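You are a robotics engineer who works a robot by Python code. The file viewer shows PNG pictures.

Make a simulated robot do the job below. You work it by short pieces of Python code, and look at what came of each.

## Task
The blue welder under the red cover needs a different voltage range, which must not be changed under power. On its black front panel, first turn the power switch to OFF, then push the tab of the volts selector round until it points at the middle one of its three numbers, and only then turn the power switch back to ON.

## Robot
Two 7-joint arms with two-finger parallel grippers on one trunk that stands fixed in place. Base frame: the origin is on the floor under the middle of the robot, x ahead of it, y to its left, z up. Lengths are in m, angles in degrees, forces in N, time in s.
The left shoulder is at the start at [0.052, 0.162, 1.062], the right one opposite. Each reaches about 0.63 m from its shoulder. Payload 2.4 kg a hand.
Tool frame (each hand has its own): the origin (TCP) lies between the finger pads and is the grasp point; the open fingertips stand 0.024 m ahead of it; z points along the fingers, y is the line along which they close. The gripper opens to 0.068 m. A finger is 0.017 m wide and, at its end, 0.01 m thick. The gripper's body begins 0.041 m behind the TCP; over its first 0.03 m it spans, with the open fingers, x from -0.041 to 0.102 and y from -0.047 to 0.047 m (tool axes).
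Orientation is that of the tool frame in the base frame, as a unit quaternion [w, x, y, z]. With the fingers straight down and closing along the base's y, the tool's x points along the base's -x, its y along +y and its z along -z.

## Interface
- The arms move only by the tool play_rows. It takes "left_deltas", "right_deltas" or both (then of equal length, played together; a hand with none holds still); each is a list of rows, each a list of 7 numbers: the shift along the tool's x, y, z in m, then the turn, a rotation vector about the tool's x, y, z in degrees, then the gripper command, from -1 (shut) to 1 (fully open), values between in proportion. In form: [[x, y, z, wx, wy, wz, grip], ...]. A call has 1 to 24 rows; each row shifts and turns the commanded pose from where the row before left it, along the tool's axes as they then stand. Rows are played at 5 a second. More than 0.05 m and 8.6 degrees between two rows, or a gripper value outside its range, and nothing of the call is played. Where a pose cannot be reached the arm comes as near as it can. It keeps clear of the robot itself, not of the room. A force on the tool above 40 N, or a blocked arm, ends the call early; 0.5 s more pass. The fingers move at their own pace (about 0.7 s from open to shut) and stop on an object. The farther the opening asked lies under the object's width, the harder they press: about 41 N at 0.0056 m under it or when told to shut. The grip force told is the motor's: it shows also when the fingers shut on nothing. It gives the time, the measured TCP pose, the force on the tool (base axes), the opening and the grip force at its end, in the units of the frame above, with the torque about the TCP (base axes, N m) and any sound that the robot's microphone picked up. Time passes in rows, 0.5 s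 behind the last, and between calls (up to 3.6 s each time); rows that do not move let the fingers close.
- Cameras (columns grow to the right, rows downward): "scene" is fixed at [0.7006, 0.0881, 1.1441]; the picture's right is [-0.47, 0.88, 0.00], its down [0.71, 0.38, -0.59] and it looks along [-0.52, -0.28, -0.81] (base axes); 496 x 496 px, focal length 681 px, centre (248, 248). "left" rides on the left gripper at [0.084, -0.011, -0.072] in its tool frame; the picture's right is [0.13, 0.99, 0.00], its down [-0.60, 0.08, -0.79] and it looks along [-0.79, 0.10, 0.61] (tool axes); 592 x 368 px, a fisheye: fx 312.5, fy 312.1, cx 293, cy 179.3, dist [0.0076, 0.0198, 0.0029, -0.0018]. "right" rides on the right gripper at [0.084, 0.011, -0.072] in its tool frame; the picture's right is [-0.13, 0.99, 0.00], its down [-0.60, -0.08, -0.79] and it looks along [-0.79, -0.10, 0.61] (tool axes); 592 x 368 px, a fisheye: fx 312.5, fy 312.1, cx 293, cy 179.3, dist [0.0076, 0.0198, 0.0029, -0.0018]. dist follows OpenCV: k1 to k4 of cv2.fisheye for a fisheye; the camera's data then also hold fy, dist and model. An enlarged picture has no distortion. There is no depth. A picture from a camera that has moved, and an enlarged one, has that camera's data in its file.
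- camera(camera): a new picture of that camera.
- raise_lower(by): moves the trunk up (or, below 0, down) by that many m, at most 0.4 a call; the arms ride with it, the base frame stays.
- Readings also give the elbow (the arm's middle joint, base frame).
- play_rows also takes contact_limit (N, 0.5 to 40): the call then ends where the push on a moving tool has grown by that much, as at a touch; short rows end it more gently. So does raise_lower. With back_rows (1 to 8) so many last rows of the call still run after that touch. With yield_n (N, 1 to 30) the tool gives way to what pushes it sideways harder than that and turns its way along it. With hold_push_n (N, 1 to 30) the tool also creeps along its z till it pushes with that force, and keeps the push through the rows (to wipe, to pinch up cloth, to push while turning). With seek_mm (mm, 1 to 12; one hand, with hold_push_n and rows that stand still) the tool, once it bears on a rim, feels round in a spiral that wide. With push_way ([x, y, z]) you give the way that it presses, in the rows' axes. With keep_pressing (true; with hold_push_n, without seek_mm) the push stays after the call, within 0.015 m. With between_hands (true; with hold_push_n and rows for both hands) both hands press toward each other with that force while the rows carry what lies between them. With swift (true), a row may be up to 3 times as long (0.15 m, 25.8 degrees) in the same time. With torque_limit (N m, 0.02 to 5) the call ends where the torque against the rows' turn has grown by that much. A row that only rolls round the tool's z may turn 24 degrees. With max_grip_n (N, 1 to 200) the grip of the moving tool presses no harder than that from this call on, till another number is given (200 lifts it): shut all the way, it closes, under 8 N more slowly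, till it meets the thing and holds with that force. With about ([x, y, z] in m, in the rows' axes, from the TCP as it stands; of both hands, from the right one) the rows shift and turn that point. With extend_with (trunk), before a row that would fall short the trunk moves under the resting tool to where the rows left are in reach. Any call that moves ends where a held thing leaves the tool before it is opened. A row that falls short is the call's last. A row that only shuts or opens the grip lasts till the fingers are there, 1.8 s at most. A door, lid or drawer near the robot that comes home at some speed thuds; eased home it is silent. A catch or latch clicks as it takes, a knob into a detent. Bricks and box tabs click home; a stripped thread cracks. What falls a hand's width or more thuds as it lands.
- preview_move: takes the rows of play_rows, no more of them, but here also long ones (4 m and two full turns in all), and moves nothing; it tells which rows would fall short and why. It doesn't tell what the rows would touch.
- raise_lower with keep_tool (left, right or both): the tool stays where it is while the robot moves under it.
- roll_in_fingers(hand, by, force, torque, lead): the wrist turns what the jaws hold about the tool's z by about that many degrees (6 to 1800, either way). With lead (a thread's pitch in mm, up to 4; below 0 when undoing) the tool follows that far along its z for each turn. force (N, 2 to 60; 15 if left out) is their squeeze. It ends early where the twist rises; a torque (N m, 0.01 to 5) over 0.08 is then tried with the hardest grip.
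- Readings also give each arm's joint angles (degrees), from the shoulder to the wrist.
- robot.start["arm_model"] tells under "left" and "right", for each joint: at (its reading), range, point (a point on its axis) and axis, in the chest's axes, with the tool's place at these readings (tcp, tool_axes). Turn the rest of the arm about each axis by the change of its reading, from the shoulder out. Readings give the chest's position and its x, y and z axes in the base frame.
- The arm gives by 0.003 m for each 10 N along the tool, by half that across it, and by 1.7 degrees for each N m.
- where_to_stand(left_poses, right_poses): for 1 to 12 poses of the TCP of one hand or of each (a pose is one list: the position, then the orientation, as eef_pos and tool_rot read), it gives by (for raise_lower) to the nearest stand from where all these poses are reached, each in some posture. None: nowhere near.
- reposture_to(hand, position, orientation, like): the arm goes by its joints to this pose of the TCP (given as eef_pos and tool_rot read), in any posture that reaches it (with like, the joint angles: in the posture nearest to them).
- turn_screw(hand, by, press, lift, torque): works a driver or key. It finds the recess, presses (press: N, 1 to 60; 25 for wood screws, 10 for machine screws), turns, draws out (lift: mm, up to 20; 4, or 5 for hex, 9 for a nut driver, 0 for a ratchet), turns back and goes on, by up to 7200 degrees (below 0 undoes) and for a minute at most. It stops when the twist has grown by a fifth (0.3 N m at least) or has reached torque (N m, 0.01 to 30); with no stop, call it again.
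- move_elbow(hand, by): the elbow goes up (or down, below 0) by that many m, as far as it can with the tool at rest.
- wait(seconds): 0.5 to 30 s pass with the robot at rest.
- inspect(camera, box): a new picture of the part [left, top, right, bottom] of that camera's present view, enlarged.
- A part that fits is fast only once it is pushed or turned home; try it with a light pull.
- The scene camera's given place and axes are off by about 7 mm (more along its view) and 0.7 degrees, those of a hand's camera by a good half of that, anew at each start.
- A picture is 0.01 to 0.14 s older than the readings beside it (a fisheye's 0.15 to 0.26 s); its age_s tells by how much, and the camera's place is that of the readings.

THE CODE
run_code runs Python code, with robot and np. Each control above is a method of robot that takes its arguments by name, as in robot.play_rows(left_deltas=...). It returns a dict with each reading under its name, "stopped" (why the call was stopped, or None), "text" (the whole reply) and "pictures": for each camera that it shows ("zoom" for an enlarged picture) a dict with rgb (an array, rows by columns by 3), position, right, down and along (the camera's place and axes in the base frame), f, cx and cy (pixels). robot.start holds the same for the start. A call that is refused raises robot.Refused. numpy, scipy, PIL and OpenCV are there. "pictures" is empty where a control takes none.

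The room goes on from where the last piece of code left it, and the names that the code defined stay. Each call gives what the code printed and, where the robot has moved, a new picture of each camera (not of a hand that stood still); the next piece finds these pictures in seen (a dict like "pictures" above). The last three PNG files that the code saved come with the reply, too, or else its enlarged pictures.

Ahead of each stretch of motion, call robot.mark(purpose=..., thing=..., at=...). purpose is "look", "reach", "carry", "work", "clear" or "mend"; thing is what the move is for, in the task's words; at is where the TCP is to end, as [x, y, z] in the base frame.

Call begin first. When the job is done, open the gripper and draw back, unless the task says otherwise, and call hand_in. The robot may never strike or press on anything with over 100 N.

Request:
begin()

```text
The code runs in /workdir/runs/start0.
time_s: 0.0
left_eef_pos: [0.2754, 0.0171, 0.7287]
left_tool_rot: [-0.001, 0.0, 1.0, 0.001]
left_wrist_force: [-0.6, 0.5, -0.1]
left_torque: [-0.02, -0.02, -0.01]
left_finger_gap: 0.0679
left_finger_force: 0.0
left_joint angles: [12.9, -3.5, -33.0, 108.1, 0.0, -114.5, 33.2]
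left_elbow: [0.0944, 0.1339, 0.827]
right_eef_pos: [0.2558, -0.2053, 0.7097]
right_tool_rot: [0.0, 0.001, 1.0, 0.0]
right_wrist_force: [0.1, 0.3, 0.4]
right_torque: [0.02, 0.01, 0.0]
right_finger_gap: 0.0679
right_finger_force: 0.0
right_joint angles: [9.0, 51.2, -32.1, 119.9, 42.3, -88.5, 42.7]
right_elbow: [0.0808, -0.3417, 0.9028]
trunk travel left (down, up): [-0.277, 0.572]
chest position: [0.0358, -0.0012, 1.0648]
chest axes: [[0.9913, 0.0, -0.1319], [0.0002, 1.0, 0.0016], [0.1319, -0.0016, 0.9913]]
at 0 s; pictures: scene, right, left
```

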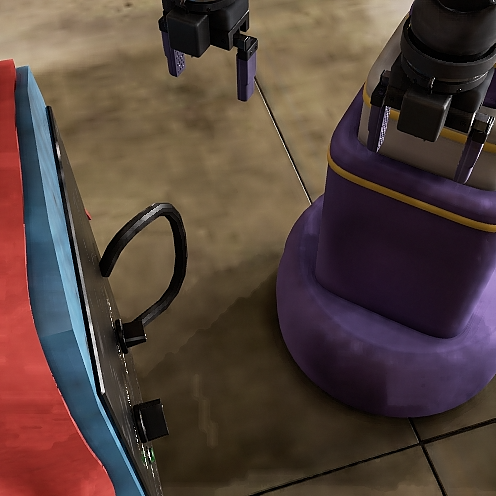

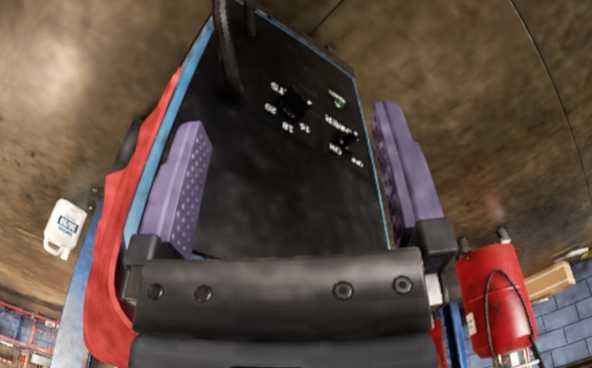

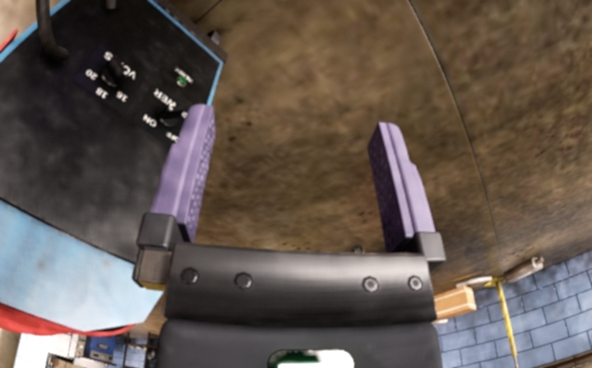

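```python
from PIL import Image
import cv2, json
print(robot.start.keys())
for k,v in robot.start['pictures'].items():
    print(k,{a:(b if a!='rgb' else b.shape) for a,b in v.items()})
print(robot.start['arm_model'])
a=robot.inspect(camera='right',box=[250,60,380,190])
b=robot.inspect(camera='left',box=[70,30,220,160])
c=robot.inspect(camera='scene',box=[60,290,220,490])
for r in (a,b,c):
    print(r['text']); v=r['pictures']['zoom']; print({a_:(b_ if a_!='rgb' else b_.shape) for a_,b_ in v.items()})
Z={'r':a['pictures']['zoom'],'l':b['pictures']['zoom'],'s':c['pictures']['zoom']}
```

```text
dict_keys(['stopped', 'text', 'time_s', 'left_eef_pos', 'left_tool_rot', 'left_wrist_force', 'left_torque', 'left_finger_gap', 'left_finger_force', 'left_joint angles', 'left_elbow', 'right_eef_pos', 'right_tool_rot', 'right_wrist_force', 'right_torque', 'right_finger_gap', 'right_finger_force', 'right_joint angles', 'right_elbow', 'trunk travel left (down, up)', 'chest position', 'chest axes', 'pictures', 'arm_model'])
scene {'position': array([0.7006, 0.0881, 1.1441]), 'right': array([-0.472 ,  0.8816,  0.    ]), 'down': array([ 0.7119,  0.3812, -0.5898]), 'along': array([-0.52  , -0.2784, -0.8075]), 'f': 681.4, 'cx': 248.0, 'cy': 248.0, 'age_s': 0.021, 'rgb': (496, 496, 3)}
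right {'position': array([ 0.1703, -0.1933,  0.7821]), 'right': array([ 1.301e-01,  9.915e-01, -4.000e-04]), 'down': array([ 0.6048, -0.0791,  0.7925]), 'along': array([ 0.7857, -0.1034, -0.6099]), 'f': 312.5, 'cx': 293.0, 'cy': 179.3, 'fy': 312.1, 'dist': array([ 0.0076,  0.0198,  0.0029, -0.0018]), 'model': 'fisheye', 'age_s': 0.207, 'rgb': (368, 592, 3)}
left {'position': array([0.1924, 0.0061, 0.7995]), 'right': array([-1.298e-01,  9.916e-01,  7.000e-04]), 'down': array([0.6049, 0.0786, 0.7924]), 'along': array([ 0.7857,  0.1033, -0.61  ]), 'f': 312.5, 'cx': 293.0, 'cy': 179.3, 'fy': 312.1, 'dist': array([ 0.0076,  0.0198,  0.0029, -0.0018]), 'model': 'fisheye', 'age_s': 0.246, 'rgb': (368, 592, 3)}
{'left': {'at': [12.87, -3.55, -33.01, 108.07, -0.02, -114.46, 33.16], 'range': [[-66.0, 170.0], [-23.0, 147.0], [-147.0, 147.0], [2.0, 144.0], [-164.0, 164.0], [-115.0, 115.0], [-172.0, 172.0]], 'point': [[0.0163, 0.1028, -0.0002], [0.0163, 0.1639, -0.0003], [0.0325, 0.1594, -0.0701], [0.0915, 0.1345, -0.227], [0.1531, 0.0934, -0.2131], [0.2581, 0.0187, -0.1359], [0.2654, 0.0186, -0.1904]], 'axis': [[-0.0002, -1.0, 0.0016], [0.9741, 0.0002, 0.2261], [-0.2256, 0.0634, 0.9722], [-0.5426, -0.8369, -0.0713], [-0.6992, 0.4971, -0.5138], [-0.5424, -0.837, -0.0717], [-0.1343, 0.0022, 0.9909]], 'slides': [False, False, False, False, False, False, False], 'tcp': [0.2804, 0.0184, -0.3004], 'tool_axes': [[-0.9909, 0.0002, -0.1343], [0.0005, 1.0, -0.0021], [0.1343, -0.0022, -0.9909]]}, 'right': {'at': [9.03, 51.21, -32.14, 119.91, 42.32, -88.45, 42.69], 'range': [[-66.0, 170.0], [-23.0, 147.0], [-147.0, 147.0], [2.0, 144.0], [-164.0, 164.0], [-115.0, 115.0], [-172.0, 172.0]], 'point': [[0.0163, -0.0994, 0.0001], [0.0162, -0.1606, 0.0002], [0.0234, -0.2166, -0.0441], [0.0639, -0.3385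, -0.1546], [0.1297, -0.304, -0.1672], [0.2396, -0.2023, -0.1567], [0.247, -0.2024, -0.2112]], 'axis': [[-0.0002, -1.0, 0.0016], [-0.987, 0.0, -0.1605], [0.1004, -0.7804, -0.6171], [0.4191, -0.5294, 0.7376], [0.7321, 0.6776, 0.0703], [0.6714, -0.7352, 0.0932], [0.1346, -0.0027, -0.9909]], 'slides': [False, False, False, False, False, False, False], 'tcp': [0.262, -0.2027, -0.3211], 'tool_axes': [[-0.9909, 0.0002, -0.1346], [0.0006, 1.0, -0.0027], [0.1346, -0.0027, -0.9909]]}}
4.23 times; it has an f, cx and cy of its own
{'position': array([ 0.1703, -0.1933,  0.7821]), 'right': array([ 1.301e-01,  9.915e-01, -4.000e-04]), 'down': array([ 0.6048, -0.0791,  0.7925]), 'along': array([ 0.7857, -0.1034, -0.6099]), 'f': 1322.4, 'cx': 193.3, 'cy': 545.1, 'age_s': 0.207, 'rgb': (592, 592, 3)}
2.71 times; it has an f, cx and cy of its own
{'position': array([0.1924, 0.0061, 0.7995]), 'right': array([-1.298e-01,  9.916e-01,  7.000e-04]), 'down': array([0.6049, 0.0786, 0.7924]), 'along': array([ 0.7857,  0.1033, -0.61  ]), 'f': 847.2, 'cx': 793.6, 'cy': 588.6, 'age_s': 0.246, 'rgb': (592, 592, 3)}
2.48 times; it has an f, cx and cy of its own
{'position': array([0.7006, 0.0881, 1.1441]), 'right': array([-0.472 ,  0.8816,  0.    ]), 'down': array([ 0.7119,  0.3812, -0.5898]), 'along': array([-0.52  , -0.2784, -0.8075]), 'f': 1689.8, 'cx': 515.8, 'cy': -104.2, 'age_s': 0.021, 'rgb': (496, 496, 3)}
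at 0 s; pictures: 002_zoom.png, 003_zoom.png, 004_zoom.png
```

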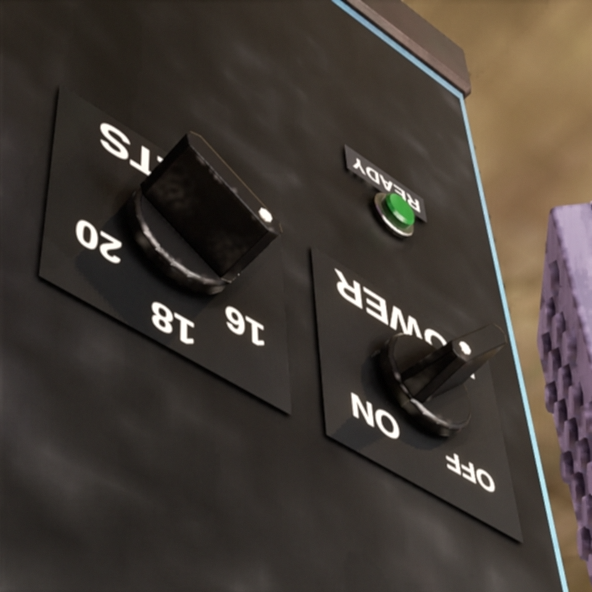

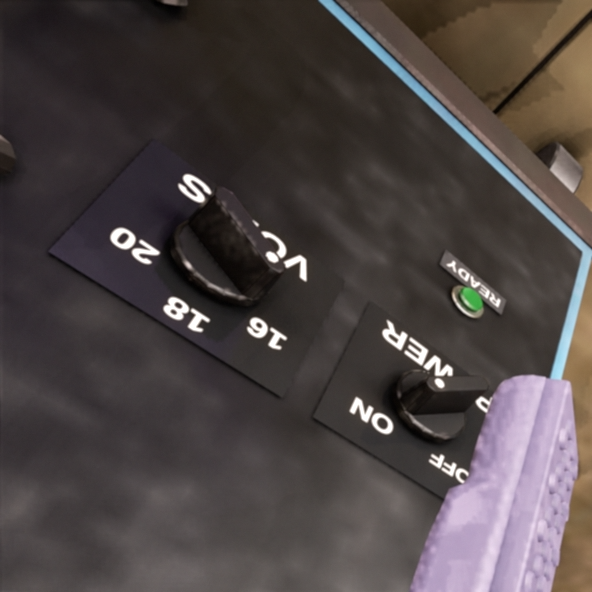

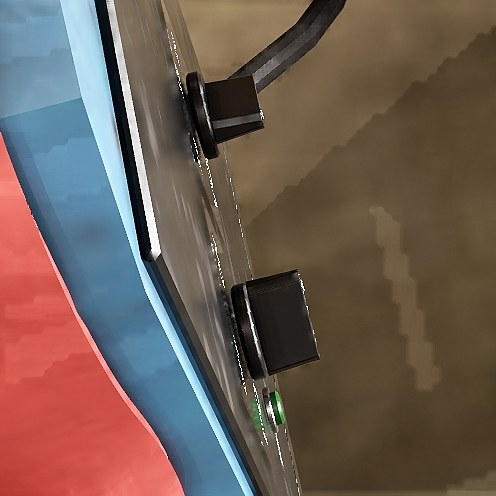

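```python
np.set_printoptions(precision=4,suppress=True)
def ray(c,u,v):
    if c.get('model')=='fisheye':
        K=np.array([[c['f'],0,c['cx']],[0,c['fy'],c['cy']],[0,0,1]])
        p=cv2.fisheye.undistortPoints(np.array([[[u,v]]],float),K,np.array(c['dist'],float))[0,0]
        x,y=p
    else:
        x=(u-c['cx'])/c['f']; y=(v-c['cy'])/c['f']
    d=c['right']*x+c['down']*y+c['along']
    return np.array(c['position']),d/np.linalg.norm(d)
def tri(rs):
    A=np.zeros((3,3));b=np.zeros(3)
    for o,d in rs:
        M=np.eye(3)-np.outer(d,d);A+=M;b+=M@o
    p=np.linalg.solve(A,b)
    return p,[float(np.linalg.norm(np.cross(p-o,d))) for o,d in rs]
def proj(c,P):
    q=np.array(P)-c['position']; x,y,z=q@c['right'],q@c['down'],q@c['along']
    if c.get('model')=='fisheye':
        r=np.hypot(x,y); th=np.arctan2(r,z); k=c['dist']
        td=th*(1+k[0]*th**2+k[1]*th**4+k[2]*th**6+k[3]*th**8)
        return np.array([c['f']*td*x/r+c['cx'],c['fy']*td*y/r+c['cy']])
    return np.array([c['f']*x/z+c['cx'],c['f']*y/z+c['cy']])
F={'vdot':((265,215),(272,257)),'pdot':((465,348),(439,383)),'lamp':((400,209),(471,299)),
'v_tr':((39,274),(50,251)),'v_br':((60,87),(154,140)),'v_tl':((290,414),(283,396)),
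'p_tr':((326,436),(313,417)),'p_br':((311,248),(369,302)),'corner':((463,96),(588,252)),
'20':((98,241),(134,246)),'18':((172,323),(187,315)),'16':((245,326),(266,333)),'ON':((375,416),(371,415))}
P={}
for k,(r,l) in F.items():
    p,e=tri([ray(Z['r'],*r),ray(Z['l'],*l)]);P[k]=p
    print(k,p,np.round(e,4),proj(Z['s'],p))
pts=np.array([P[k] for k in ['v_tr','v_br','v_tl','p_tr','p_br','20','18','16','ON']])
m=pts.mean(0);u,s,vt=np.linalg.svd(pts-m);print(m,s,vt)
S=robot.start['pictures']
for k in ('right','left'):
    Image.fromarray(S[k]['rgb']).rotate(180).resize((1184,736),Image.LANCZOS).save(f'{k}0.png')
Image.fromarray(S['scene']['rgb']).resize((992,992),Image.LANCZOS).save('scene0.png')
```

```text
vdot [ 0.441  -0.2057  0.4386] [0.0017 0.0017] [222.5471 152.1174]
pdot [ 0.5019 -0.1412  0.4446] [0.0023 0.0023] [265.5942 319.95  ]
lamp [ 0.5266 -0.1535  0.3351] [0.0025 0.0025] [243.1172 439.8628]
v_tr [ 0.4235 -0.2729  0.4771] [0.0016 0.0016] [111.3306  22.05  ]
v_br [ 0.4218 -0.2721  0.3838] [0.0018 0.0018] [150.1687 117.3233]
v_tl [ 0.49   -0.203   0.4793] [0.0025 0.0025] [150.5778 200.6968]
p_tr [ 0.5002 -0.1917  0.4811] [0.0026 0.0026] [157.5438 229.5481]
p_br [ 0.4976 -0.1916  0.3886] [0.0024 0.0024] [194.7666 309.8668]
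corner [ 0.581  -0.1072  0.182 ] [0.003 0.003] [296.8949 667.1189]
20 [ 0.4362 -0.2587  0.449 ] [0.0017 0.0017] [131.3853  86.015 ]
18 [ 0.4571 -0.2378  0.4669] [0.0019 0.0019] [134.5603 121.0524]
16 [ 0.4758 -0.2159  0.451 ] [0.0022 0.0022] [156.502  190.6941]
ON [ 0.5146 -0.174   0.4607] [0.0027 0.0027] [180.2868 295.6211]
[ 0.4685 -0.2242  0.4486] [0.1475 0.102  0.0014] [[ 0.665   0.7042  0.2485]
 [ 0.1539  0.1964 -0.9684]
 [-0.7308  0.6822  0.0223]]
at 0 s; pictures: right0.png, left0.png, scene0.png
```

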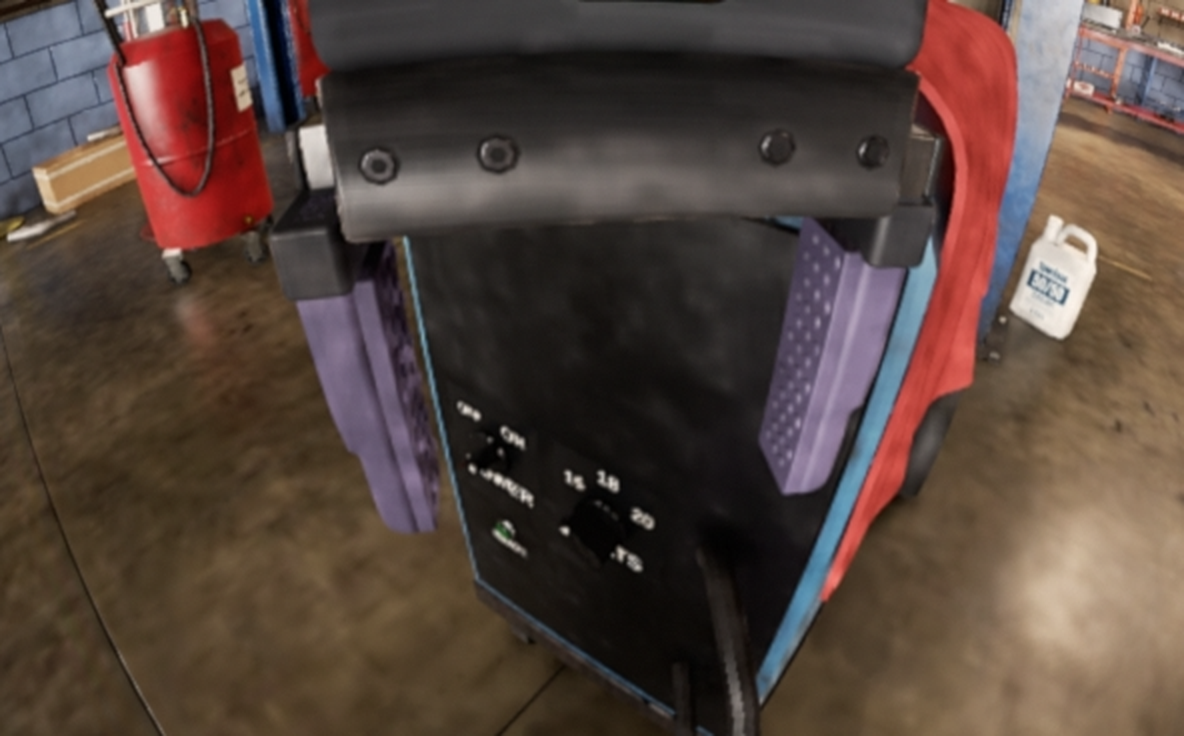

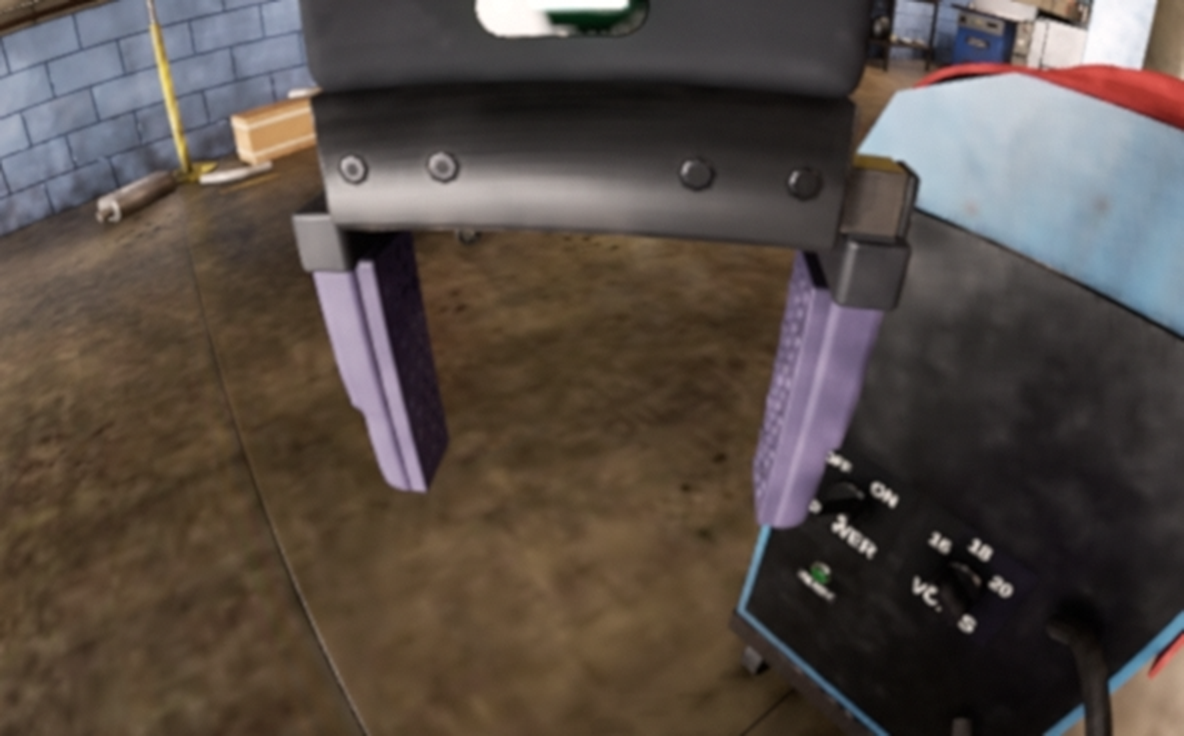

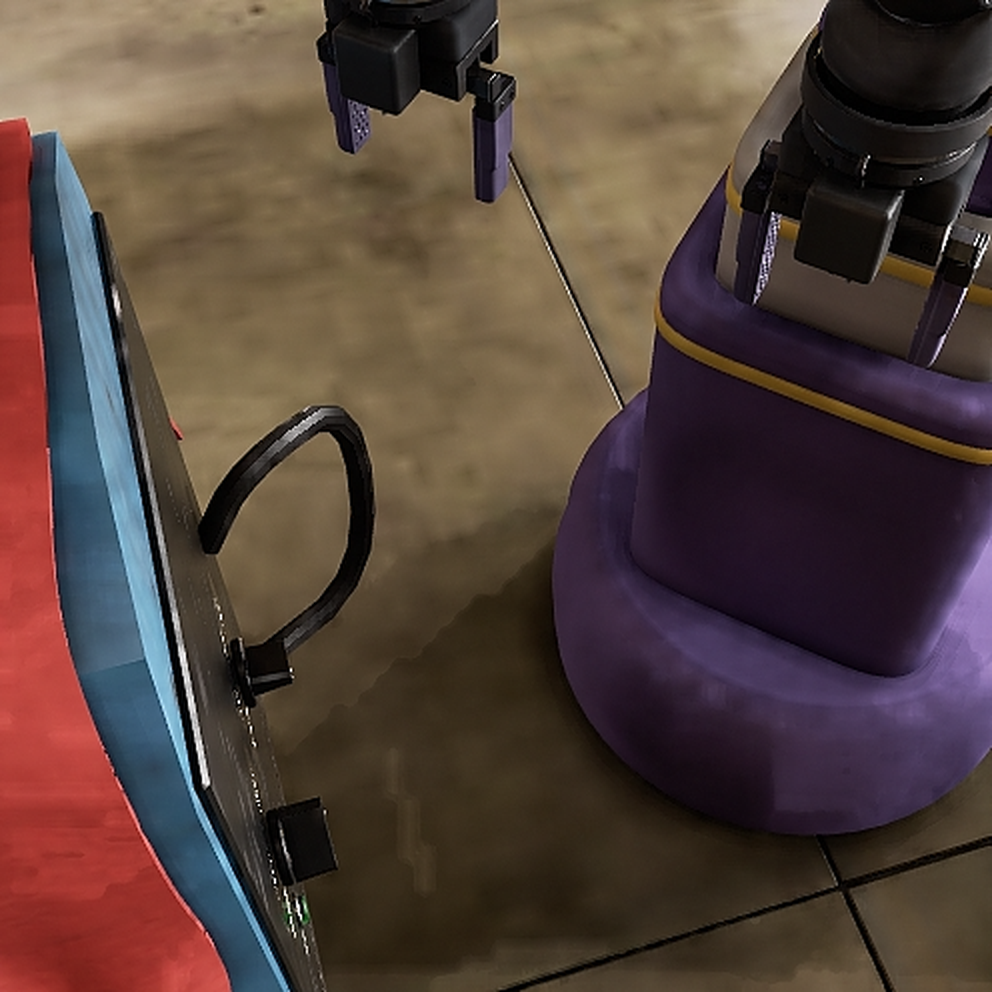

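```python
Z2={}
def zoom(cam,box,name=None,rot=False):
    r=robot.inspect(camera=cam,box=box); z=r['pictures']['zoom']
    return z
Z2['rv']=zoom('right',[260,70,325,135])
Z2['rp']=zoom('right',[315,110,375,170])
Z2['lv']=zoom('left',[80,42,145,107])
Z2['lp']=zoom('left',[138,85,198,145])
Z2['sv']=zoom('scene',[95,300,165,370])
Z2['sp']=zoom('scene',[115,390,185,470])
for nm,(a,b) in {'A':('rv','lv'),'B':('rp','lp'),'C':('sv','sp')}.items():
    ims=[(255*(Z2[k]['rgb']/255.)**0.6).astype(np.uint8) for k in (a,b)]
    print(nm,[i.shape for i in ims],[(Z2[k]['f'],Z2[k]['cx'],Z2[k]['cy']) for k in (a,b)])
    Image.fromarray(np.hstack(ims)).save(nm+'.png')
```

```text
A [(592, 592, 3), (592, 592, 3)] [(2208.4, 299.3, 857.7), (1714.1, 1484.0, 993.1)]
B [(592, 592, 3), (592, 592, 3)] [(2208.4, -83.6, 583.9), (2208.4, 1258.3, 796.0)]
C [(496, 496, 3), (496, 496, 3)] [(4828.0, 1084.1, -368.5), (4224.5, 855.6, -880.4)]
at 0 s; pictures: A.png, B.png, C.png
```

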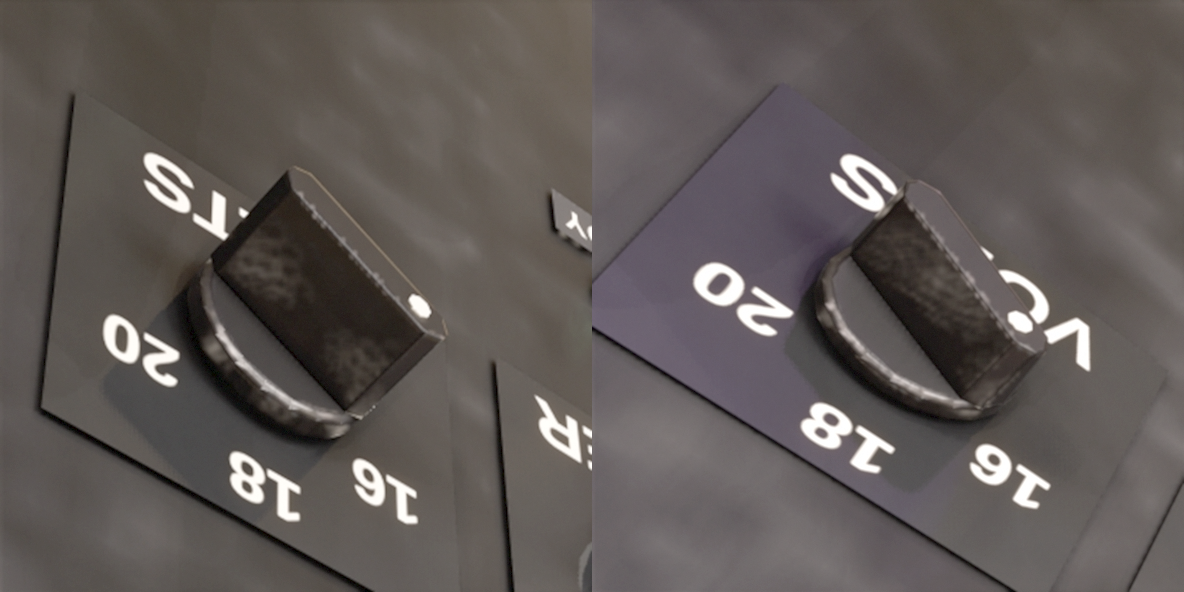

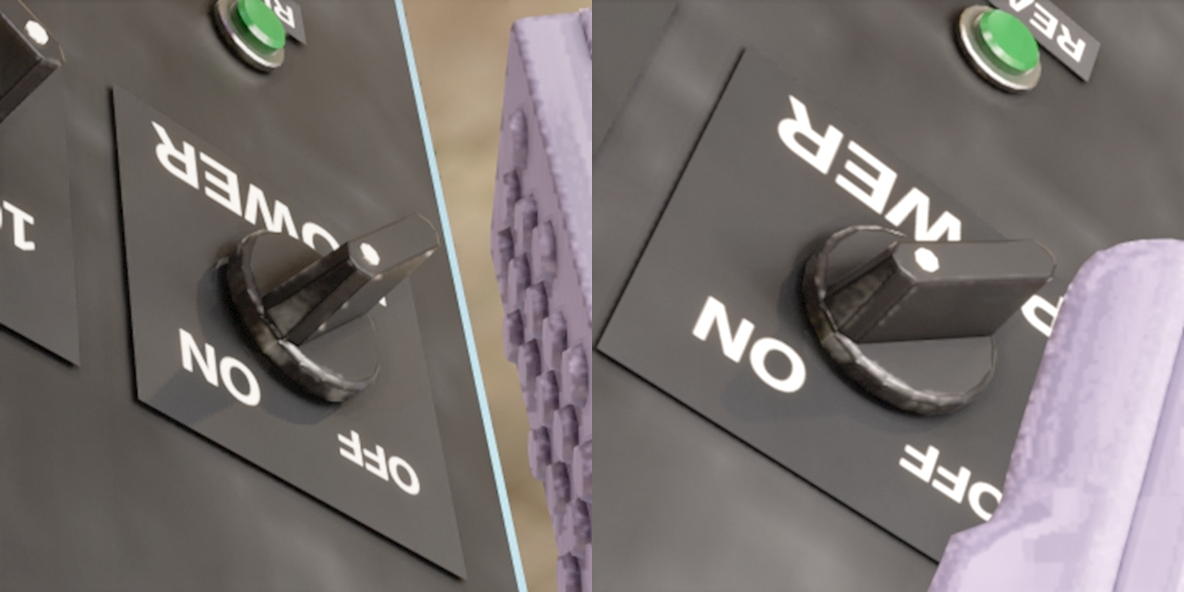

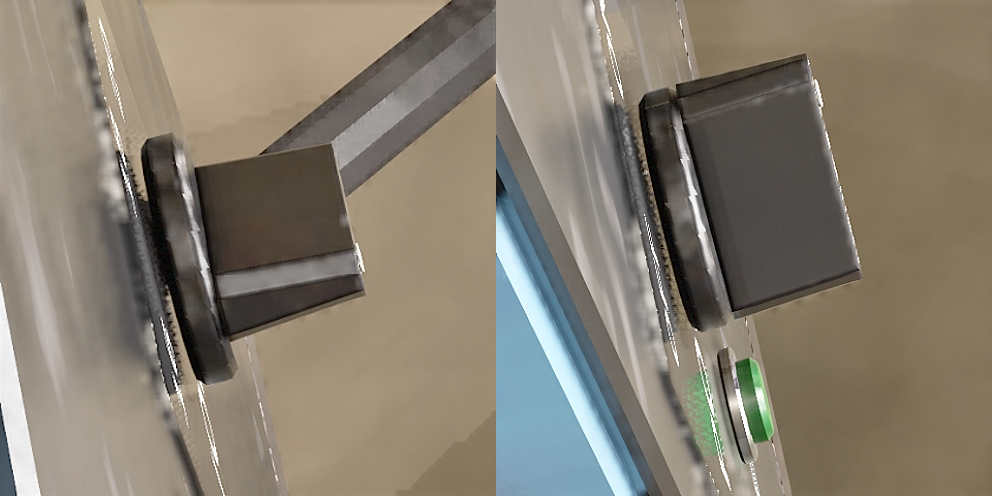

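```python
from scipy.optimize import least_squares
from scipy.spatial.transform import Rotation as Rot
def pert(c,p):
    # p: translation in camera axes, rotation in camera axes
    R=np.array([c['right'],c['down'],c['along']]).T
    c2=dict(c); c2['position']=c['position']+R@p[:3]
    R2=R@Rot.from_rotvec(p[3:]).as_matrix()
    c2['right'],c2['down'],c2['along']=R2.T
    return c2
obs=[] # (name, camkey, cam, uv, sigma px)
for k,(r,l) in F.items():
    sg=1.5 if k not in('20','18','16','ON') else 2.5
    obs+= [(k,'r',Z['r'],r,sg),(k,'l',Z['l'],l,sg)]
obs+=[('vdot','r',Z2['rv'],(420,306),1.5),('vdot','l',Z2['lv'],(1021-592,321),1.5),('vdot','s',Z2['sv'],(358,258),4),
('pdot','r',Z2['rp'],(369,254),1.5),('pdot','l',Z2['lp'],(926-592,260),1.5),('pdot','s',Z2['sp'],(322,93),4),
('lamp','s',Z2['sp'],(266,400),5),
('vend','r',Z2['rv'],(296,171),4),('vend','l',Z2['lv'],(915-592,183),4),
('vtip','r',Z2['rv'],(440,335),4),('vtip','l',Z2['lv'],(1036-592,347),4),
('pend','r',Z2['rp'],(429,222),4),('pend','l',Z2['lp'],(1046-592,256),4),
('ptip','r',Z2['rp'],(353,261),4),('ptip','l',Z2['lp'],(901-592,262),4),
('OFF','r',Z2['rp'],(378,461),3),('p_tl','r',Z2['rp'],(464,577),2)]
names=sorted(set(o[0] for o in obs))
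onplane=['v_tr','v_br','v_tl','p_tr','p_br','20','18','16','ON','OFF','p_tl']
P0=dict(P); P0.update(vend=P['vdot'],vtip=P['vdot'],pend=P['pdot'],ptip=P['pdot'],OFF=P['ON'],p_tl=P['ON'])
tips=[((0.2558,-0.2053-0.039,0.6857),(176,75)),((0.2558,-0.2053+0.039,0.6857),(245,99)),((0.2754,0.0171-0.039,0.7047),(374,150)),((0.2754,0.0171+0.039,0.7047),(462.5,182))]
for p,uv in tips: print(proj(S['scene'],p),uv)
def res(x):
    cp={'r':x[0:6],'l':x[6:12],'s':x[12:18]}; yaw,d=x[18:20]
    pts={n:x[20+3*i:23+3*i] for i,n in enumerate(names)}
    n=np.array([np.cos(yaw),np.sin(yaw),0]); u=np.array([-n[1],n[0],0])
    r=[]
    for nm,ck,c,uv,sg in obs: r+=list((proj(pert(c,cp[ck]),pts[nm])-uv)/sg)
    for p,uv in tips: r+=list((proj(pert(S['scene'],cp['s']),p)-uv)/2.0)
    for k in 'rl': r+=list(cp[k][:3]/0.0025)+list(cp[k][3:]/np.radians(0.25))
    r+=list(cp['s'][:3]/np.array([.004,.004,.007]))+list(cp['s'][3:]/np.radians(0.45))
    for k in onplane: r.append((pts[k]@n-d)/0.0005)
    for a,b in [('v_tr','v_tl'),('p_tr','p_tl')]: r.append((pts[a][2]-pts[b][2])/0.0005)
    for a,b in [('v_tr','v_br'),('p_tr','p_br')]: r.append(((pts[a]-pts[b])@u)/0.0005)
    for a,b in [('vend','vdot'),('vtip','vdot'),('pend','pdot'),('ptip','pdot')]: r.append(((pts[a]-pts[b])@n)/0.0005)
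    return np.array(r)
x0=np.concatenate([np.zeros(18),[np.radians(137),-0.49]]+[P0[n] for n in names])
sol=least_squares(res,x0,x_scale=0.01);x=sol.x
print(sol.cost,len(sol.fun)); print(x[:18].reshape(3,6)*[1000,1000,1000,57.3,57.3,57.3],np.degrees(x[18]),x[19])
PT={n:x[20+3*i:23+3*i] for i,n in enumerate(names)}
yaw=x[18];N=np.array([np.cos(yaw),np.sin(yaw),0]);U=np.array([-N[1],N[0],0]);D=x[19];V=np.array([0,0,1.])
for k,p in PT.items(): print(k,p,'uvh',np.array([p@U,p[2],p@N-D]))
CP={'r':x[0:6],'l':x[6:12],'s':x[12:18]}
```

```text
[166.4098  78.1398] (176, 75)
[233.4721 102.7902] (245, 99)
[364.5188 151.9775] (374, 150)
[448.9651 183.0556] (462.5, 182)
12.213247529813001 131
[[ 2.9986 -0.8262  0.9779  0.1972  0.0441 -0.0593]
 [-2.0705  0.4861 -4.7014 -0.2203 -0.0682  0.0103]
 [-3.2272 -0.5231  2.4359 -0.2444 -0.5868 -0.0557]] 135.564214772123 -0.4801581536034819
16 [ 0.4645 -0.2121  0.4636] uvh [-0.1738  0.4636  0.    ]
18 [ 0.4446 -0.2324  0.4808] uvh [-0.1453  0.4808 -0.0001]
20 [ 0.4248 -0.2526  0.4633] uvh [-0.117   0.4633 -0.    ]
OFF [ 0.5362 -0.139   0.4721] uvh [-0.2762  0.4721  0.    ]
ON [ 0.5037 -0.172   0.4713] uvh [-0.2298  0.4713  0.0001]
corner [ 0.5684 -0.107   0.2004] uvh [-0.3215  0.2004 -0.0006]
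lamp [ 0.516  -0.1518  0.3483] uvh [-0.2529  0.3483  0.0054]
p_br [ 0.4872 -0.1888  0.4013] uvh [-0.2063  0.4013  0.    ]
p_tl [ 0.5516 -0.1231  0.4931] uvh [-0.2983  0.4931  0.0001]
p_tr [ 0.4874 -0.1887  0.4932] uvh [-0.2065  0.4932 -0.    ]
pdot [ 0.4913 -0.1402  0.4555] uvh [-0.2438  0.4555  0.0312]
pend [ 0.5067 -0.1245  0.4325] uvh [-0.2658  0.4325  0.0312]
ptip [ 0.4883 -0.1435  0.4601] uvh [-0.2393  0.4601  0.031 ]
v_br [ 0.4117 -0.2658  0.3999] uvh [-0.0984  0.3999  0.0001]
v_tl [ 0.4774 -0.1993  0.4916] uvh [-0.1919  0.4916 -0.0003]
v_tr [ 0.4118 -0.2658  0.4914] uvh [-0.0986  0.4914  0.    ]
vdot [ 0.43   -0.2019  0.4525] uvh [-0.1569  0.4525  0.0318]
vend [ 0.4098 -0.2225  0.4361] uvh [-0.128   0.4361  0.0318]
vtip [ 0.4335 -0.1985  0.4567] uvh [-0.1618  0.4567  0.0317]
at 0 s; pictures: none, as the robot has not moved
```

```python
def W(u,z,h): return U*u+V*z+N*(D+h)
def uvh(p): p=np.array(p); return np.array([p@U,p[2],p@N-D])
cs=pert(S['scene'],CP['s']);cr=pert(S['right'],CP['r']);cl=pert(S['left'],CP['l'])
p,e=tri([ray(cs,104,272),ray(cr,236,92),ray(cl,60,53)]);print('cable root',p,uvh(p),e)
u0=uvh(p)[0]
for uv in [(104,272),(118,243),(140,220),(160,208),(176,220),(181,255),(174,290),(160,308),(140,324)]:
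    o,d=ray(cs,*uv); t=(u0-o@U)/(d@U); q=o+t*d; print(uv,uvh(q),proj(cr,q),proj(cl,q))
def Rtool(ang,up=True):
    a=np.radians(ang); b=U*np.sin(a)+V*np.cos(a)
    xx=b if up else -b; zz=-N; yy=np.cross(zz,xx)
    return np.array([xx,yy,zz]).T
def quat(R): q=Rot.from_matrix(R).as_quat(); return [float(q[3]),float(q[0]),float(q[1]),float(q[2])]
def pose(p,R): return [float(a) for a in p]+quat(R)
PC=(-0.2525,0.4467);VC=(-0.145,0.4462)
for up in (True,False):
    ps=[pose(W(*PC,0.038),Rtool(a,up)) for a in (45,0,-45)]+[pose(W(*VC,0.038),Rtool(a,up)) for a in (-60,0)]+[pose(W(*PC,0.11),Rtool(45,up)),pose(W(*VC,0.08),Rtool(-60,up))]
    for h in ('left','right'):
        try: print(up,h,robot.where_to_stand(**{h+'_poses':ps})['text'])
        except Exception as ex: print(up,h,ex)
```

```text
cable root [ 0.3856 -0.2896  0.468 ] [-0.0632  0.468   0.0021] [0.001392298621030868, 0.0016225460393870066, 0.0022336759474551834]
(104, 272) [-0.0632  0.4657  0.0023] [236.0214  89.528 ] [61.9132 53.1651]
(118, 243) [-0.0632  0.5143  0.0273] [241.4698 100.4572] [49.1008 61.3753]
(140, 220) [-0.0632  0.5455  0.0573] [253.5223 100.2699] [42.5779 60.1722]
(160, 208) [-0.0632  0.5577  0.0815] [266.9475  91.1852] [42.8948 52.0248]
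(176, 220) [-0.0632  0.5304  0.0971] [278.39    62.9707] [61.2734 28.9453]
(181, 255) [-0.0632  0.4613  0.0968] [280.5994  31.5075] [91.358   2.9169]
(174, 290) [-0.0632  0.3887  0.0808] [275.2403  17.223 ] [111.0341  -8.965 ]
(160, 308) [-0.0632  0.3543  0.0581] [267.1426  19.7989] [113.7152  -6.4387]
(140, 324) [-0.0632  0.3272  0.027 ] [256.904   27.8803] [111.5989   0.8641]
True left by: None
True right by: None
False left by: None
False right by: None
at 0 s; pictures: scene
```

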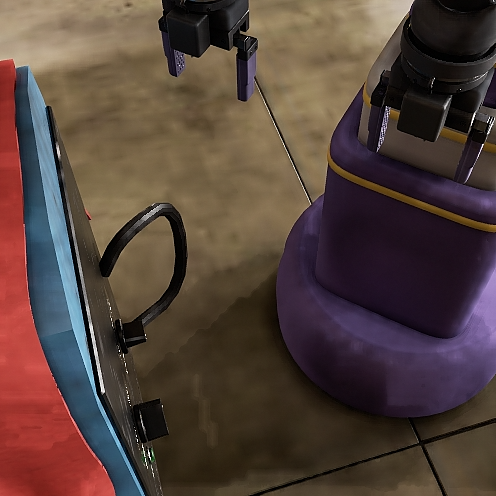

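```python
def Rt(ang,up=True,pitch=0,yw=0):
    R=Rtool(ang,up)
    # pitch>0: fingers point downwards
    Q=Rot.from_rotvec(V*np.radians(yw)).as_matrix()@Rot.from_rotvec(-U*np.radians(pitch)).as_matrix()
    return Q@R
print(Rt(0,True,20)[:,2])
for h in ('left','right'):
  for up in (True,False):
    for pitch in (0,15,30):
        out=[]
        for C,a in ((PC,45),(PC,0),(PC,-45),(VC,-60),(VC,0)):
            r=robot.where_to_stand(**{h+'_poses':[pose(W(*C,0.038),Rt(a,up,pitch))]})
            out.append(r['text'])
        print(h,up,pitch,out)
```

```text
[ 0.671  -0.6579 -0.342 ]
left True 0 ['by: None', 'by: None', 'by: None', 'by: None', 'by: None']
left True 15 ['by: None', 'by: None', 'by: None', 'by: None', 'by: None']
left True 30 ['by: None', 'by: None', 'by: None', 'by: None', 'by: None']
left False 0 ['by: None', 'by: None', 'by: None', 'by: None', 'by: None']
left False 15 ['by: None', 'by: None', 'by: None', 'by: None', 'by: None']
left False 30 ['by: None', 'by: None', 'by: None', 'by: None', 'by: None']
right True 0 ['by: None', 'by: None', 'by: None', 'by: None', 'by: None']
right True 15 ['by: None', 'by: None', 'by: None', 'by: -0.2', 'by: -0.2']
right True 30 ['by: None', 'by: None', 'by: None', 'by: -0.2', 'by: -0.2']
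right False 0 ['by: None', 'by: None', 'by: None', 'by: None', 'by: None']
right False 15 ['by: None', 'by: None', 'by: None', 'by: -0.2', 'by: -0.2']
right False 30 ['by: None', 'by: None', 'by: None', 'by: -0.2', 'by: -0.2']
at 0 s; pictures: scene
```

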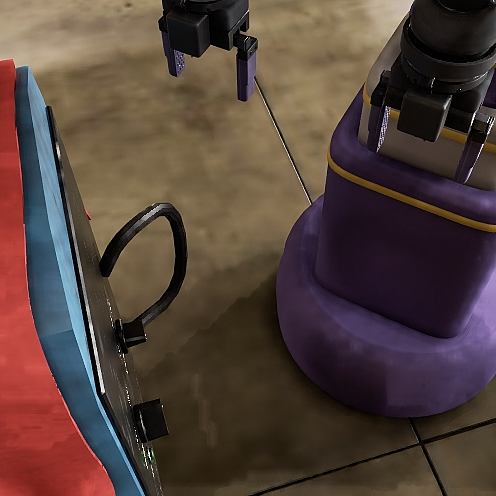

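```python
AM=robot.start['arm_model']
def fk_chest(h,q):
    m=AM[h]; R=np.eye(3); t=np.zeros(3); pts=[]
    for i in range(7):
        a=np.array(m['axis'][i]);a=a/np.linalg.norm(a);p=np.array(m['point'][i])
        pts.append(R@p+t)
        Ri=Rot.from_rotvec(a*np.radians(q[i]-m['at'][i])).as_matrix()
        t=R@(p-Ri@p)+t; R=R@Ri
    return R@np.array(m['tcp'])+t, R@np.array(m['tool_axes']).T, np.array(pts)
C0=np.array(robot.start['chest position']);CA0=np.array(robot.start['chest axes']).T
def fk(h,q,C=C0,CA=CA0):
    p,R,pts=fk_chest(h,q); return C+CA@p,CA@R,C+pts@CA.T
p,R,pts=fk('right',AM['right']['at']);print(p,R,pts)
for e in (2,5,10,15,20,30,45):
    q=list(AM['right']['at']);q[3]=e;p,R,pts=fk('right',q);print(e,np.linalg.norm(pts[5]-pts[1]),np.linalg.norm(p-pts[5]))
def Rq(q): return Rot.from_quat([q[1],q[2],q[3],q[0]]).as_matrix()
def row(p0,R0,p1,R1,g): return [float(a) for a in R0.T@(p1-p0)]+[float(a) for a in np.degrees(Rot.from_matrix(R0.T@R1).as_rotvec())]+[float(g)]
p0=np.array(robot.start['right_eef_pos']);R0=Rq(robot.start['right_tool_rot'])
for up in (True,False):
  for pitch,yw in ((0,0),(15,15)):
    r=robot.preview_move(right_deltas=[row(p0,R0,W(*PC,0.038),Rt(45,up,pitch,yw),1)]);print(up,pitch,yw,r['text'])
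# which stands does where_to_stand offer?
Rd=R0
for z in (0.6,0.5,0.45,0.4,0.35,0.3,0.25,0.2):
    print(z,[robot.where_to_stand(right_poses=[pose([xx,-0.2,z],Rd)])['text'] for xx in (0.25,0.3,0.35,0.4,0.45,0.5)])
```

```text
[ 0.2531 -0.2034  0.7116] [[-1.      0.0004  0.0027]
 [ 0.0004  1.     -0.0011]
 [-0.0027 -0.0012 -1.    ]] [[ 0.052  -0.1006  1.0626]
 [ 0.0519 -0.1618  1.0626]
 [ 0.0531 -0.2177  1.0177]
 [ 0.0787 -0.3395  0.9026]
 [ 0.1423 -0.3049  0.8815]
 [ 0.2526 -0.2032  0.8775]
 [ 0.2528 -0.2033  0.8225]]
2 0.4607826699630295 0.16592566552732343
5 0.46178901442954146 0.165925646858818
10 0.46276382025515694 0.16592560583923335
15 0.46285910712125783 0.1659255570268275
20 0.4620746868548489 0.1659255055723336
30 0.4578743821901511 0.16592541352192805
45 0.44506793826700586 0.16592535685299134
True 0 0 right hand would fall short: row 1 (row 1: the arm is stretched; short by 0.195 m and 64.0 degrees; no clear posture reaches the last pose from here; with extend_with the robot looks for a place from which the rows are in reach)
True 15 15 right hand would fall short: row 1 (row 1: the arm is stretched; short by 0.174 m and 58.0 degrees; the last pose is in reach with the trunk moved by -0.25 m; with extend_with the robot looks for a place from which the rows are in reach)
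False 0 0 right hand would fall short: row 1 (row 1: the arm is stretched; short by 0.155 m and 51.0 degrees; no clear posture reaches the last pose from here; with extend_with the robot looks for a place from which the rows are in reach)
False 15 15 right hand would fall short: row 1 (row 1: the arm is stretched; short by 0.148 m and 41.0 degrees; the last pose is in reach with the trunk moved by -0.25 m; with extend_with the robot looks for a place from which the rows are in reach)
0.6 ['by: 0.0', 'by: -0.1', 'by: -0.1', 'by: -0.2', 'by: -0.2', 'by: -0.2']
0.5 ['by: -0.1', 'by: -0.2', 'by: -0.2', 'by: -0.2', 'by: -0.2', 'by: None']
0.45 ['by: -0.2', 'by: -0.2', 'by: -0.2', 'by: -0.2', 'by: -0.2', 'by: None']
0.4 ['by: -0.2', 'by: -0.2', 'by: -0.2', 'by: -0.2', 'by: None', 'by: None']
0.35 ['by: -0.2', 'by: -0.2', 'by: -0.2', 'by: None', 'by: None', 'by: None']
0.3 ['by: -0.2', 'by: None', 'by: None', 'by: None', 'by: None', 'by: None']
0.25 ['by: None', 'by: None', 'by: None', 'by: None', 'by: None', 'by: None']
0.2 ['by: None', 'by: None', 'by: None', 'by: None', 'by: None', 'by: None']
at 0 s; pictures: scene
```

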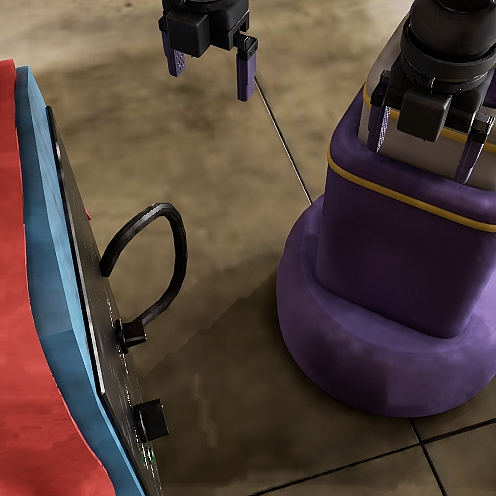

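```python
def stand(p,R):
    t=robot.where_to_stand(right_poses=[pose(p,R)])['text'].split(':')[1].strip()
    return None if t=='None' else float(t)
B={}
for lim,zs in ((-0.2,(0.30,0.38,0.46,0.56,0.66)),(0.0,(0.52,0.6,0.7,0.85))):
    pts=[]
    for z in zs:
        lo,hi=0.22,0.7
        for i in range(7):
            m=(lo+hi)/2; s=stand([m,-0.17,z],Rd)
            ok=(s is not None) if lim<0 else (s==0.0)
            if ok: lo=m
            else: hi=m
        pts.append((lo,z+0.166))
    pts=np.array(pts);B[lim]=pts
    f=least_squares(lambda c:np.hypot(pts[:,0]-c[0],pts[:,1]-c[1])-c[2],[0.05,1.06+lim,0.46]);print(lim,pts,f.x,f.fun)
```

```text
-0.2 [[0.2875 0.466 ]
 [0.4    0.546 ]
 [0.4637 0.626 ]
 [0.5088 0.726 ]
 [0.5312 0.826 ]] [0.0844 0.8647 0.4479] [-0.0004  0.0007  0.0004 -0.0014  0.0007]
0.0 [[0.22   0.686 ]
 [0.28   0.766 ]
 [0.37   0.866 ]
 [0.4225 1.016 ]] [-0.236   1.2057  0.6873] [ 0.0041 -0.0094  0.0074 -0.002 ]
at 0 s; pictures: scene
```

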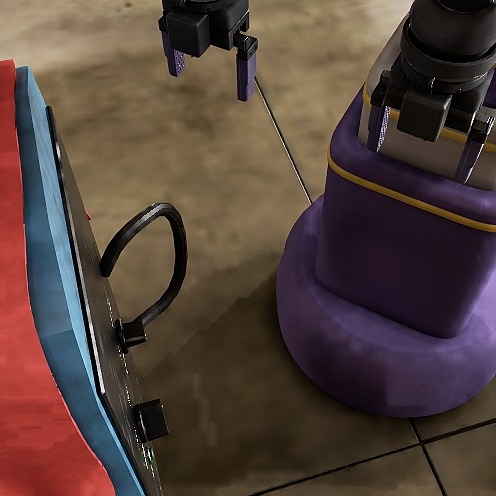

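```python
def ik(h,p,R,q0,C,CA,w=0.0005):
    rg=np.array(AM[h]['range']);q0=np.clip(np.array(q0,float),rg[:,0]+1,rg[:,1]-1)
    def f(q):
        pp,RR,_=fk(h,q,C,CA)
        return np.concatenate([(pp-p)*100,Rot.from_matrix(RR@R.T).as_rotvec()*20,(q-q0)*w])
    s=least_squares(f,q0,bounds=(rg[:,0],rg[:,1]))
    return s.x,np.linalg.norm(s.fun[:3])*10,np.degrees(np.linalg.norm(s.fun[3:6])/20)
def pv(p,R):
    t=robot.preview_move(right_deltas=[row(p0,R0,np.array(p),R,1)])['text'];return t
pts=[]
for z in (0.26,0.34,0.44,0.56):
    lo,hi=0.22,0.7
    for i in range(7):
        m=(lo+hi)/2;t=pv([m,-0.17,z],Rd)
        if 'no clear posture' not in t: lo=m;tt=t
        else: hi=m
    pts.append((lo,z+0.166));print(z,lo,tt[60:220])
pts=np.array(pts);f=least_squares(lambda c:np.hypot(pts[:,0]-c[0],pts[:,1]-c[1])-c[2],[0.05,0.8,0.46]);print(f.x,f.fun)
C1=C0+[0.04,0,-0.277];CA1=Rot.from_euler('y',12,degrees=True).as_matrix()
for up in (True,False):
    q=np.array(AM['right']['at'])
    q=np.array([30,20,-30,50,0,-30,-100 if up else 60.])
    for C,a,h in ((PC,45,0.13),(PC,45,0.038),(PC,0,0.038),(PC,-45,0.038),(VC,-60,0.038),(VC,0,0.038)):
        q,e1,e2=ik('right',W(*C,h),Rt(a,up,5,5),q,C1,CA1);print(up,C,a,h,np.round(q),round(e1,1),round(e2,1),fk('right',q,C1,CA1)[2][3])
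```

```text
0.26 0.37 hed; short by 0.258 m and 0.0 degrees; the last pose is in reach with the trunk moved by -0.25 m; with extend_with the robot looks for a place from which the ro
0.34 0.45999999999999996 hed; short by 0.231 m and 0.0 degrees; the last pose is in reach with the trunk moved by -0.25 m; with extend_with the robot looks for a place from which the ro
0.44 0.52375 hed; short by 0.196 m and 0.0 degrees; the last pose is in reach with the trunk moved by -0.25 m; with extend_with the robot looks for a place from which the ro
0.56 0.565 hed; short by 0.153 m and 0.0 degrees; the last pose is in reach with the trunk moved by -0.25 m; with extend_with the robot looks for a place from which the ro
[0.0989 0.8147 0.4742] [-0.0003  0.0009 -0.0008  0.0003]
True (-0.2525, 0.4467) 45 0.13 [ 31.  -6. -61.  54. -69. -92. -23.] 0.0 0.0 [ 0.1799 -0.1159  0.5655]
True (-0.2525, 0.4467) 45 0.038 [ 40.  -0. -56.  45. -64. -79. -19.] 0.0 0.0 [ 0.2159 -0.1393  0.5798]
True (-0.2525, 0.4467) 0 0.038 [ 41.   1. -60.  45. -60. -81. -63.] 0.0 0.0 [ 0.2198 -0.1419  0.5819]
True (-0.2525, 0.4467) -45 0.038 [  43.    1.  -65.   45.  -56.  -83. -107.] 0.0 0.0 [ 0.2242 -0.1444  0.5845]
True (-0.145, 0.4462) -60 0.038 [  30.   27.  -68.   81.  -54.  -92. -125.] 0.0 0.0 [ 0.1698 -0.2496  0.5747]
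True (-0.145, 0.4462) 0 0.038 [ 25.  25. -60.  81. -60. -87. -68.] 0.0 0.0 [ 0.1552 -0.2427  0.5671]
False (-0.2525, 0.4467) 45 0.13 [ 30.  -6. -60.  54. -70. -91. 157.] 0.0 0.0 [ 0.1784 -0.1149  0.5651]
False (-0.2525, 0.4467) 45 0.038 [ 39.  -1. -55.  45. -65. -79. 161.] 0.0 0.0 [ 0.215  -0.1383  0.5793]
False (-0.2525, 0.4467) 0 0.038 [ 41.   0. -59.  45. -61. -80. 116.] 0.0 0.0 [ 0.2186 -0.141   0.5812]
False (-0.2525, 0.4467) -45 0.038 [ 42.   1. -64.  45. -57. -82.  72.] 0.0 0.0 [ 0.2228 -0.1437  0.5837]
False (-0.145, 0.4462) -60 0.038 [ 29.  27. -67.  81. -55. -91.  55.] 0.0 0.0 [ 0.1667 -0.2484  0.5731]
False (-0.145, 0.4462) 0 0.038 [ 24.  25. -58.  81. -61. -87. 112.] 0.0 0.0 [ 0.1526 -0.2411  0.5658]
at 0 s; pictures: scene
```

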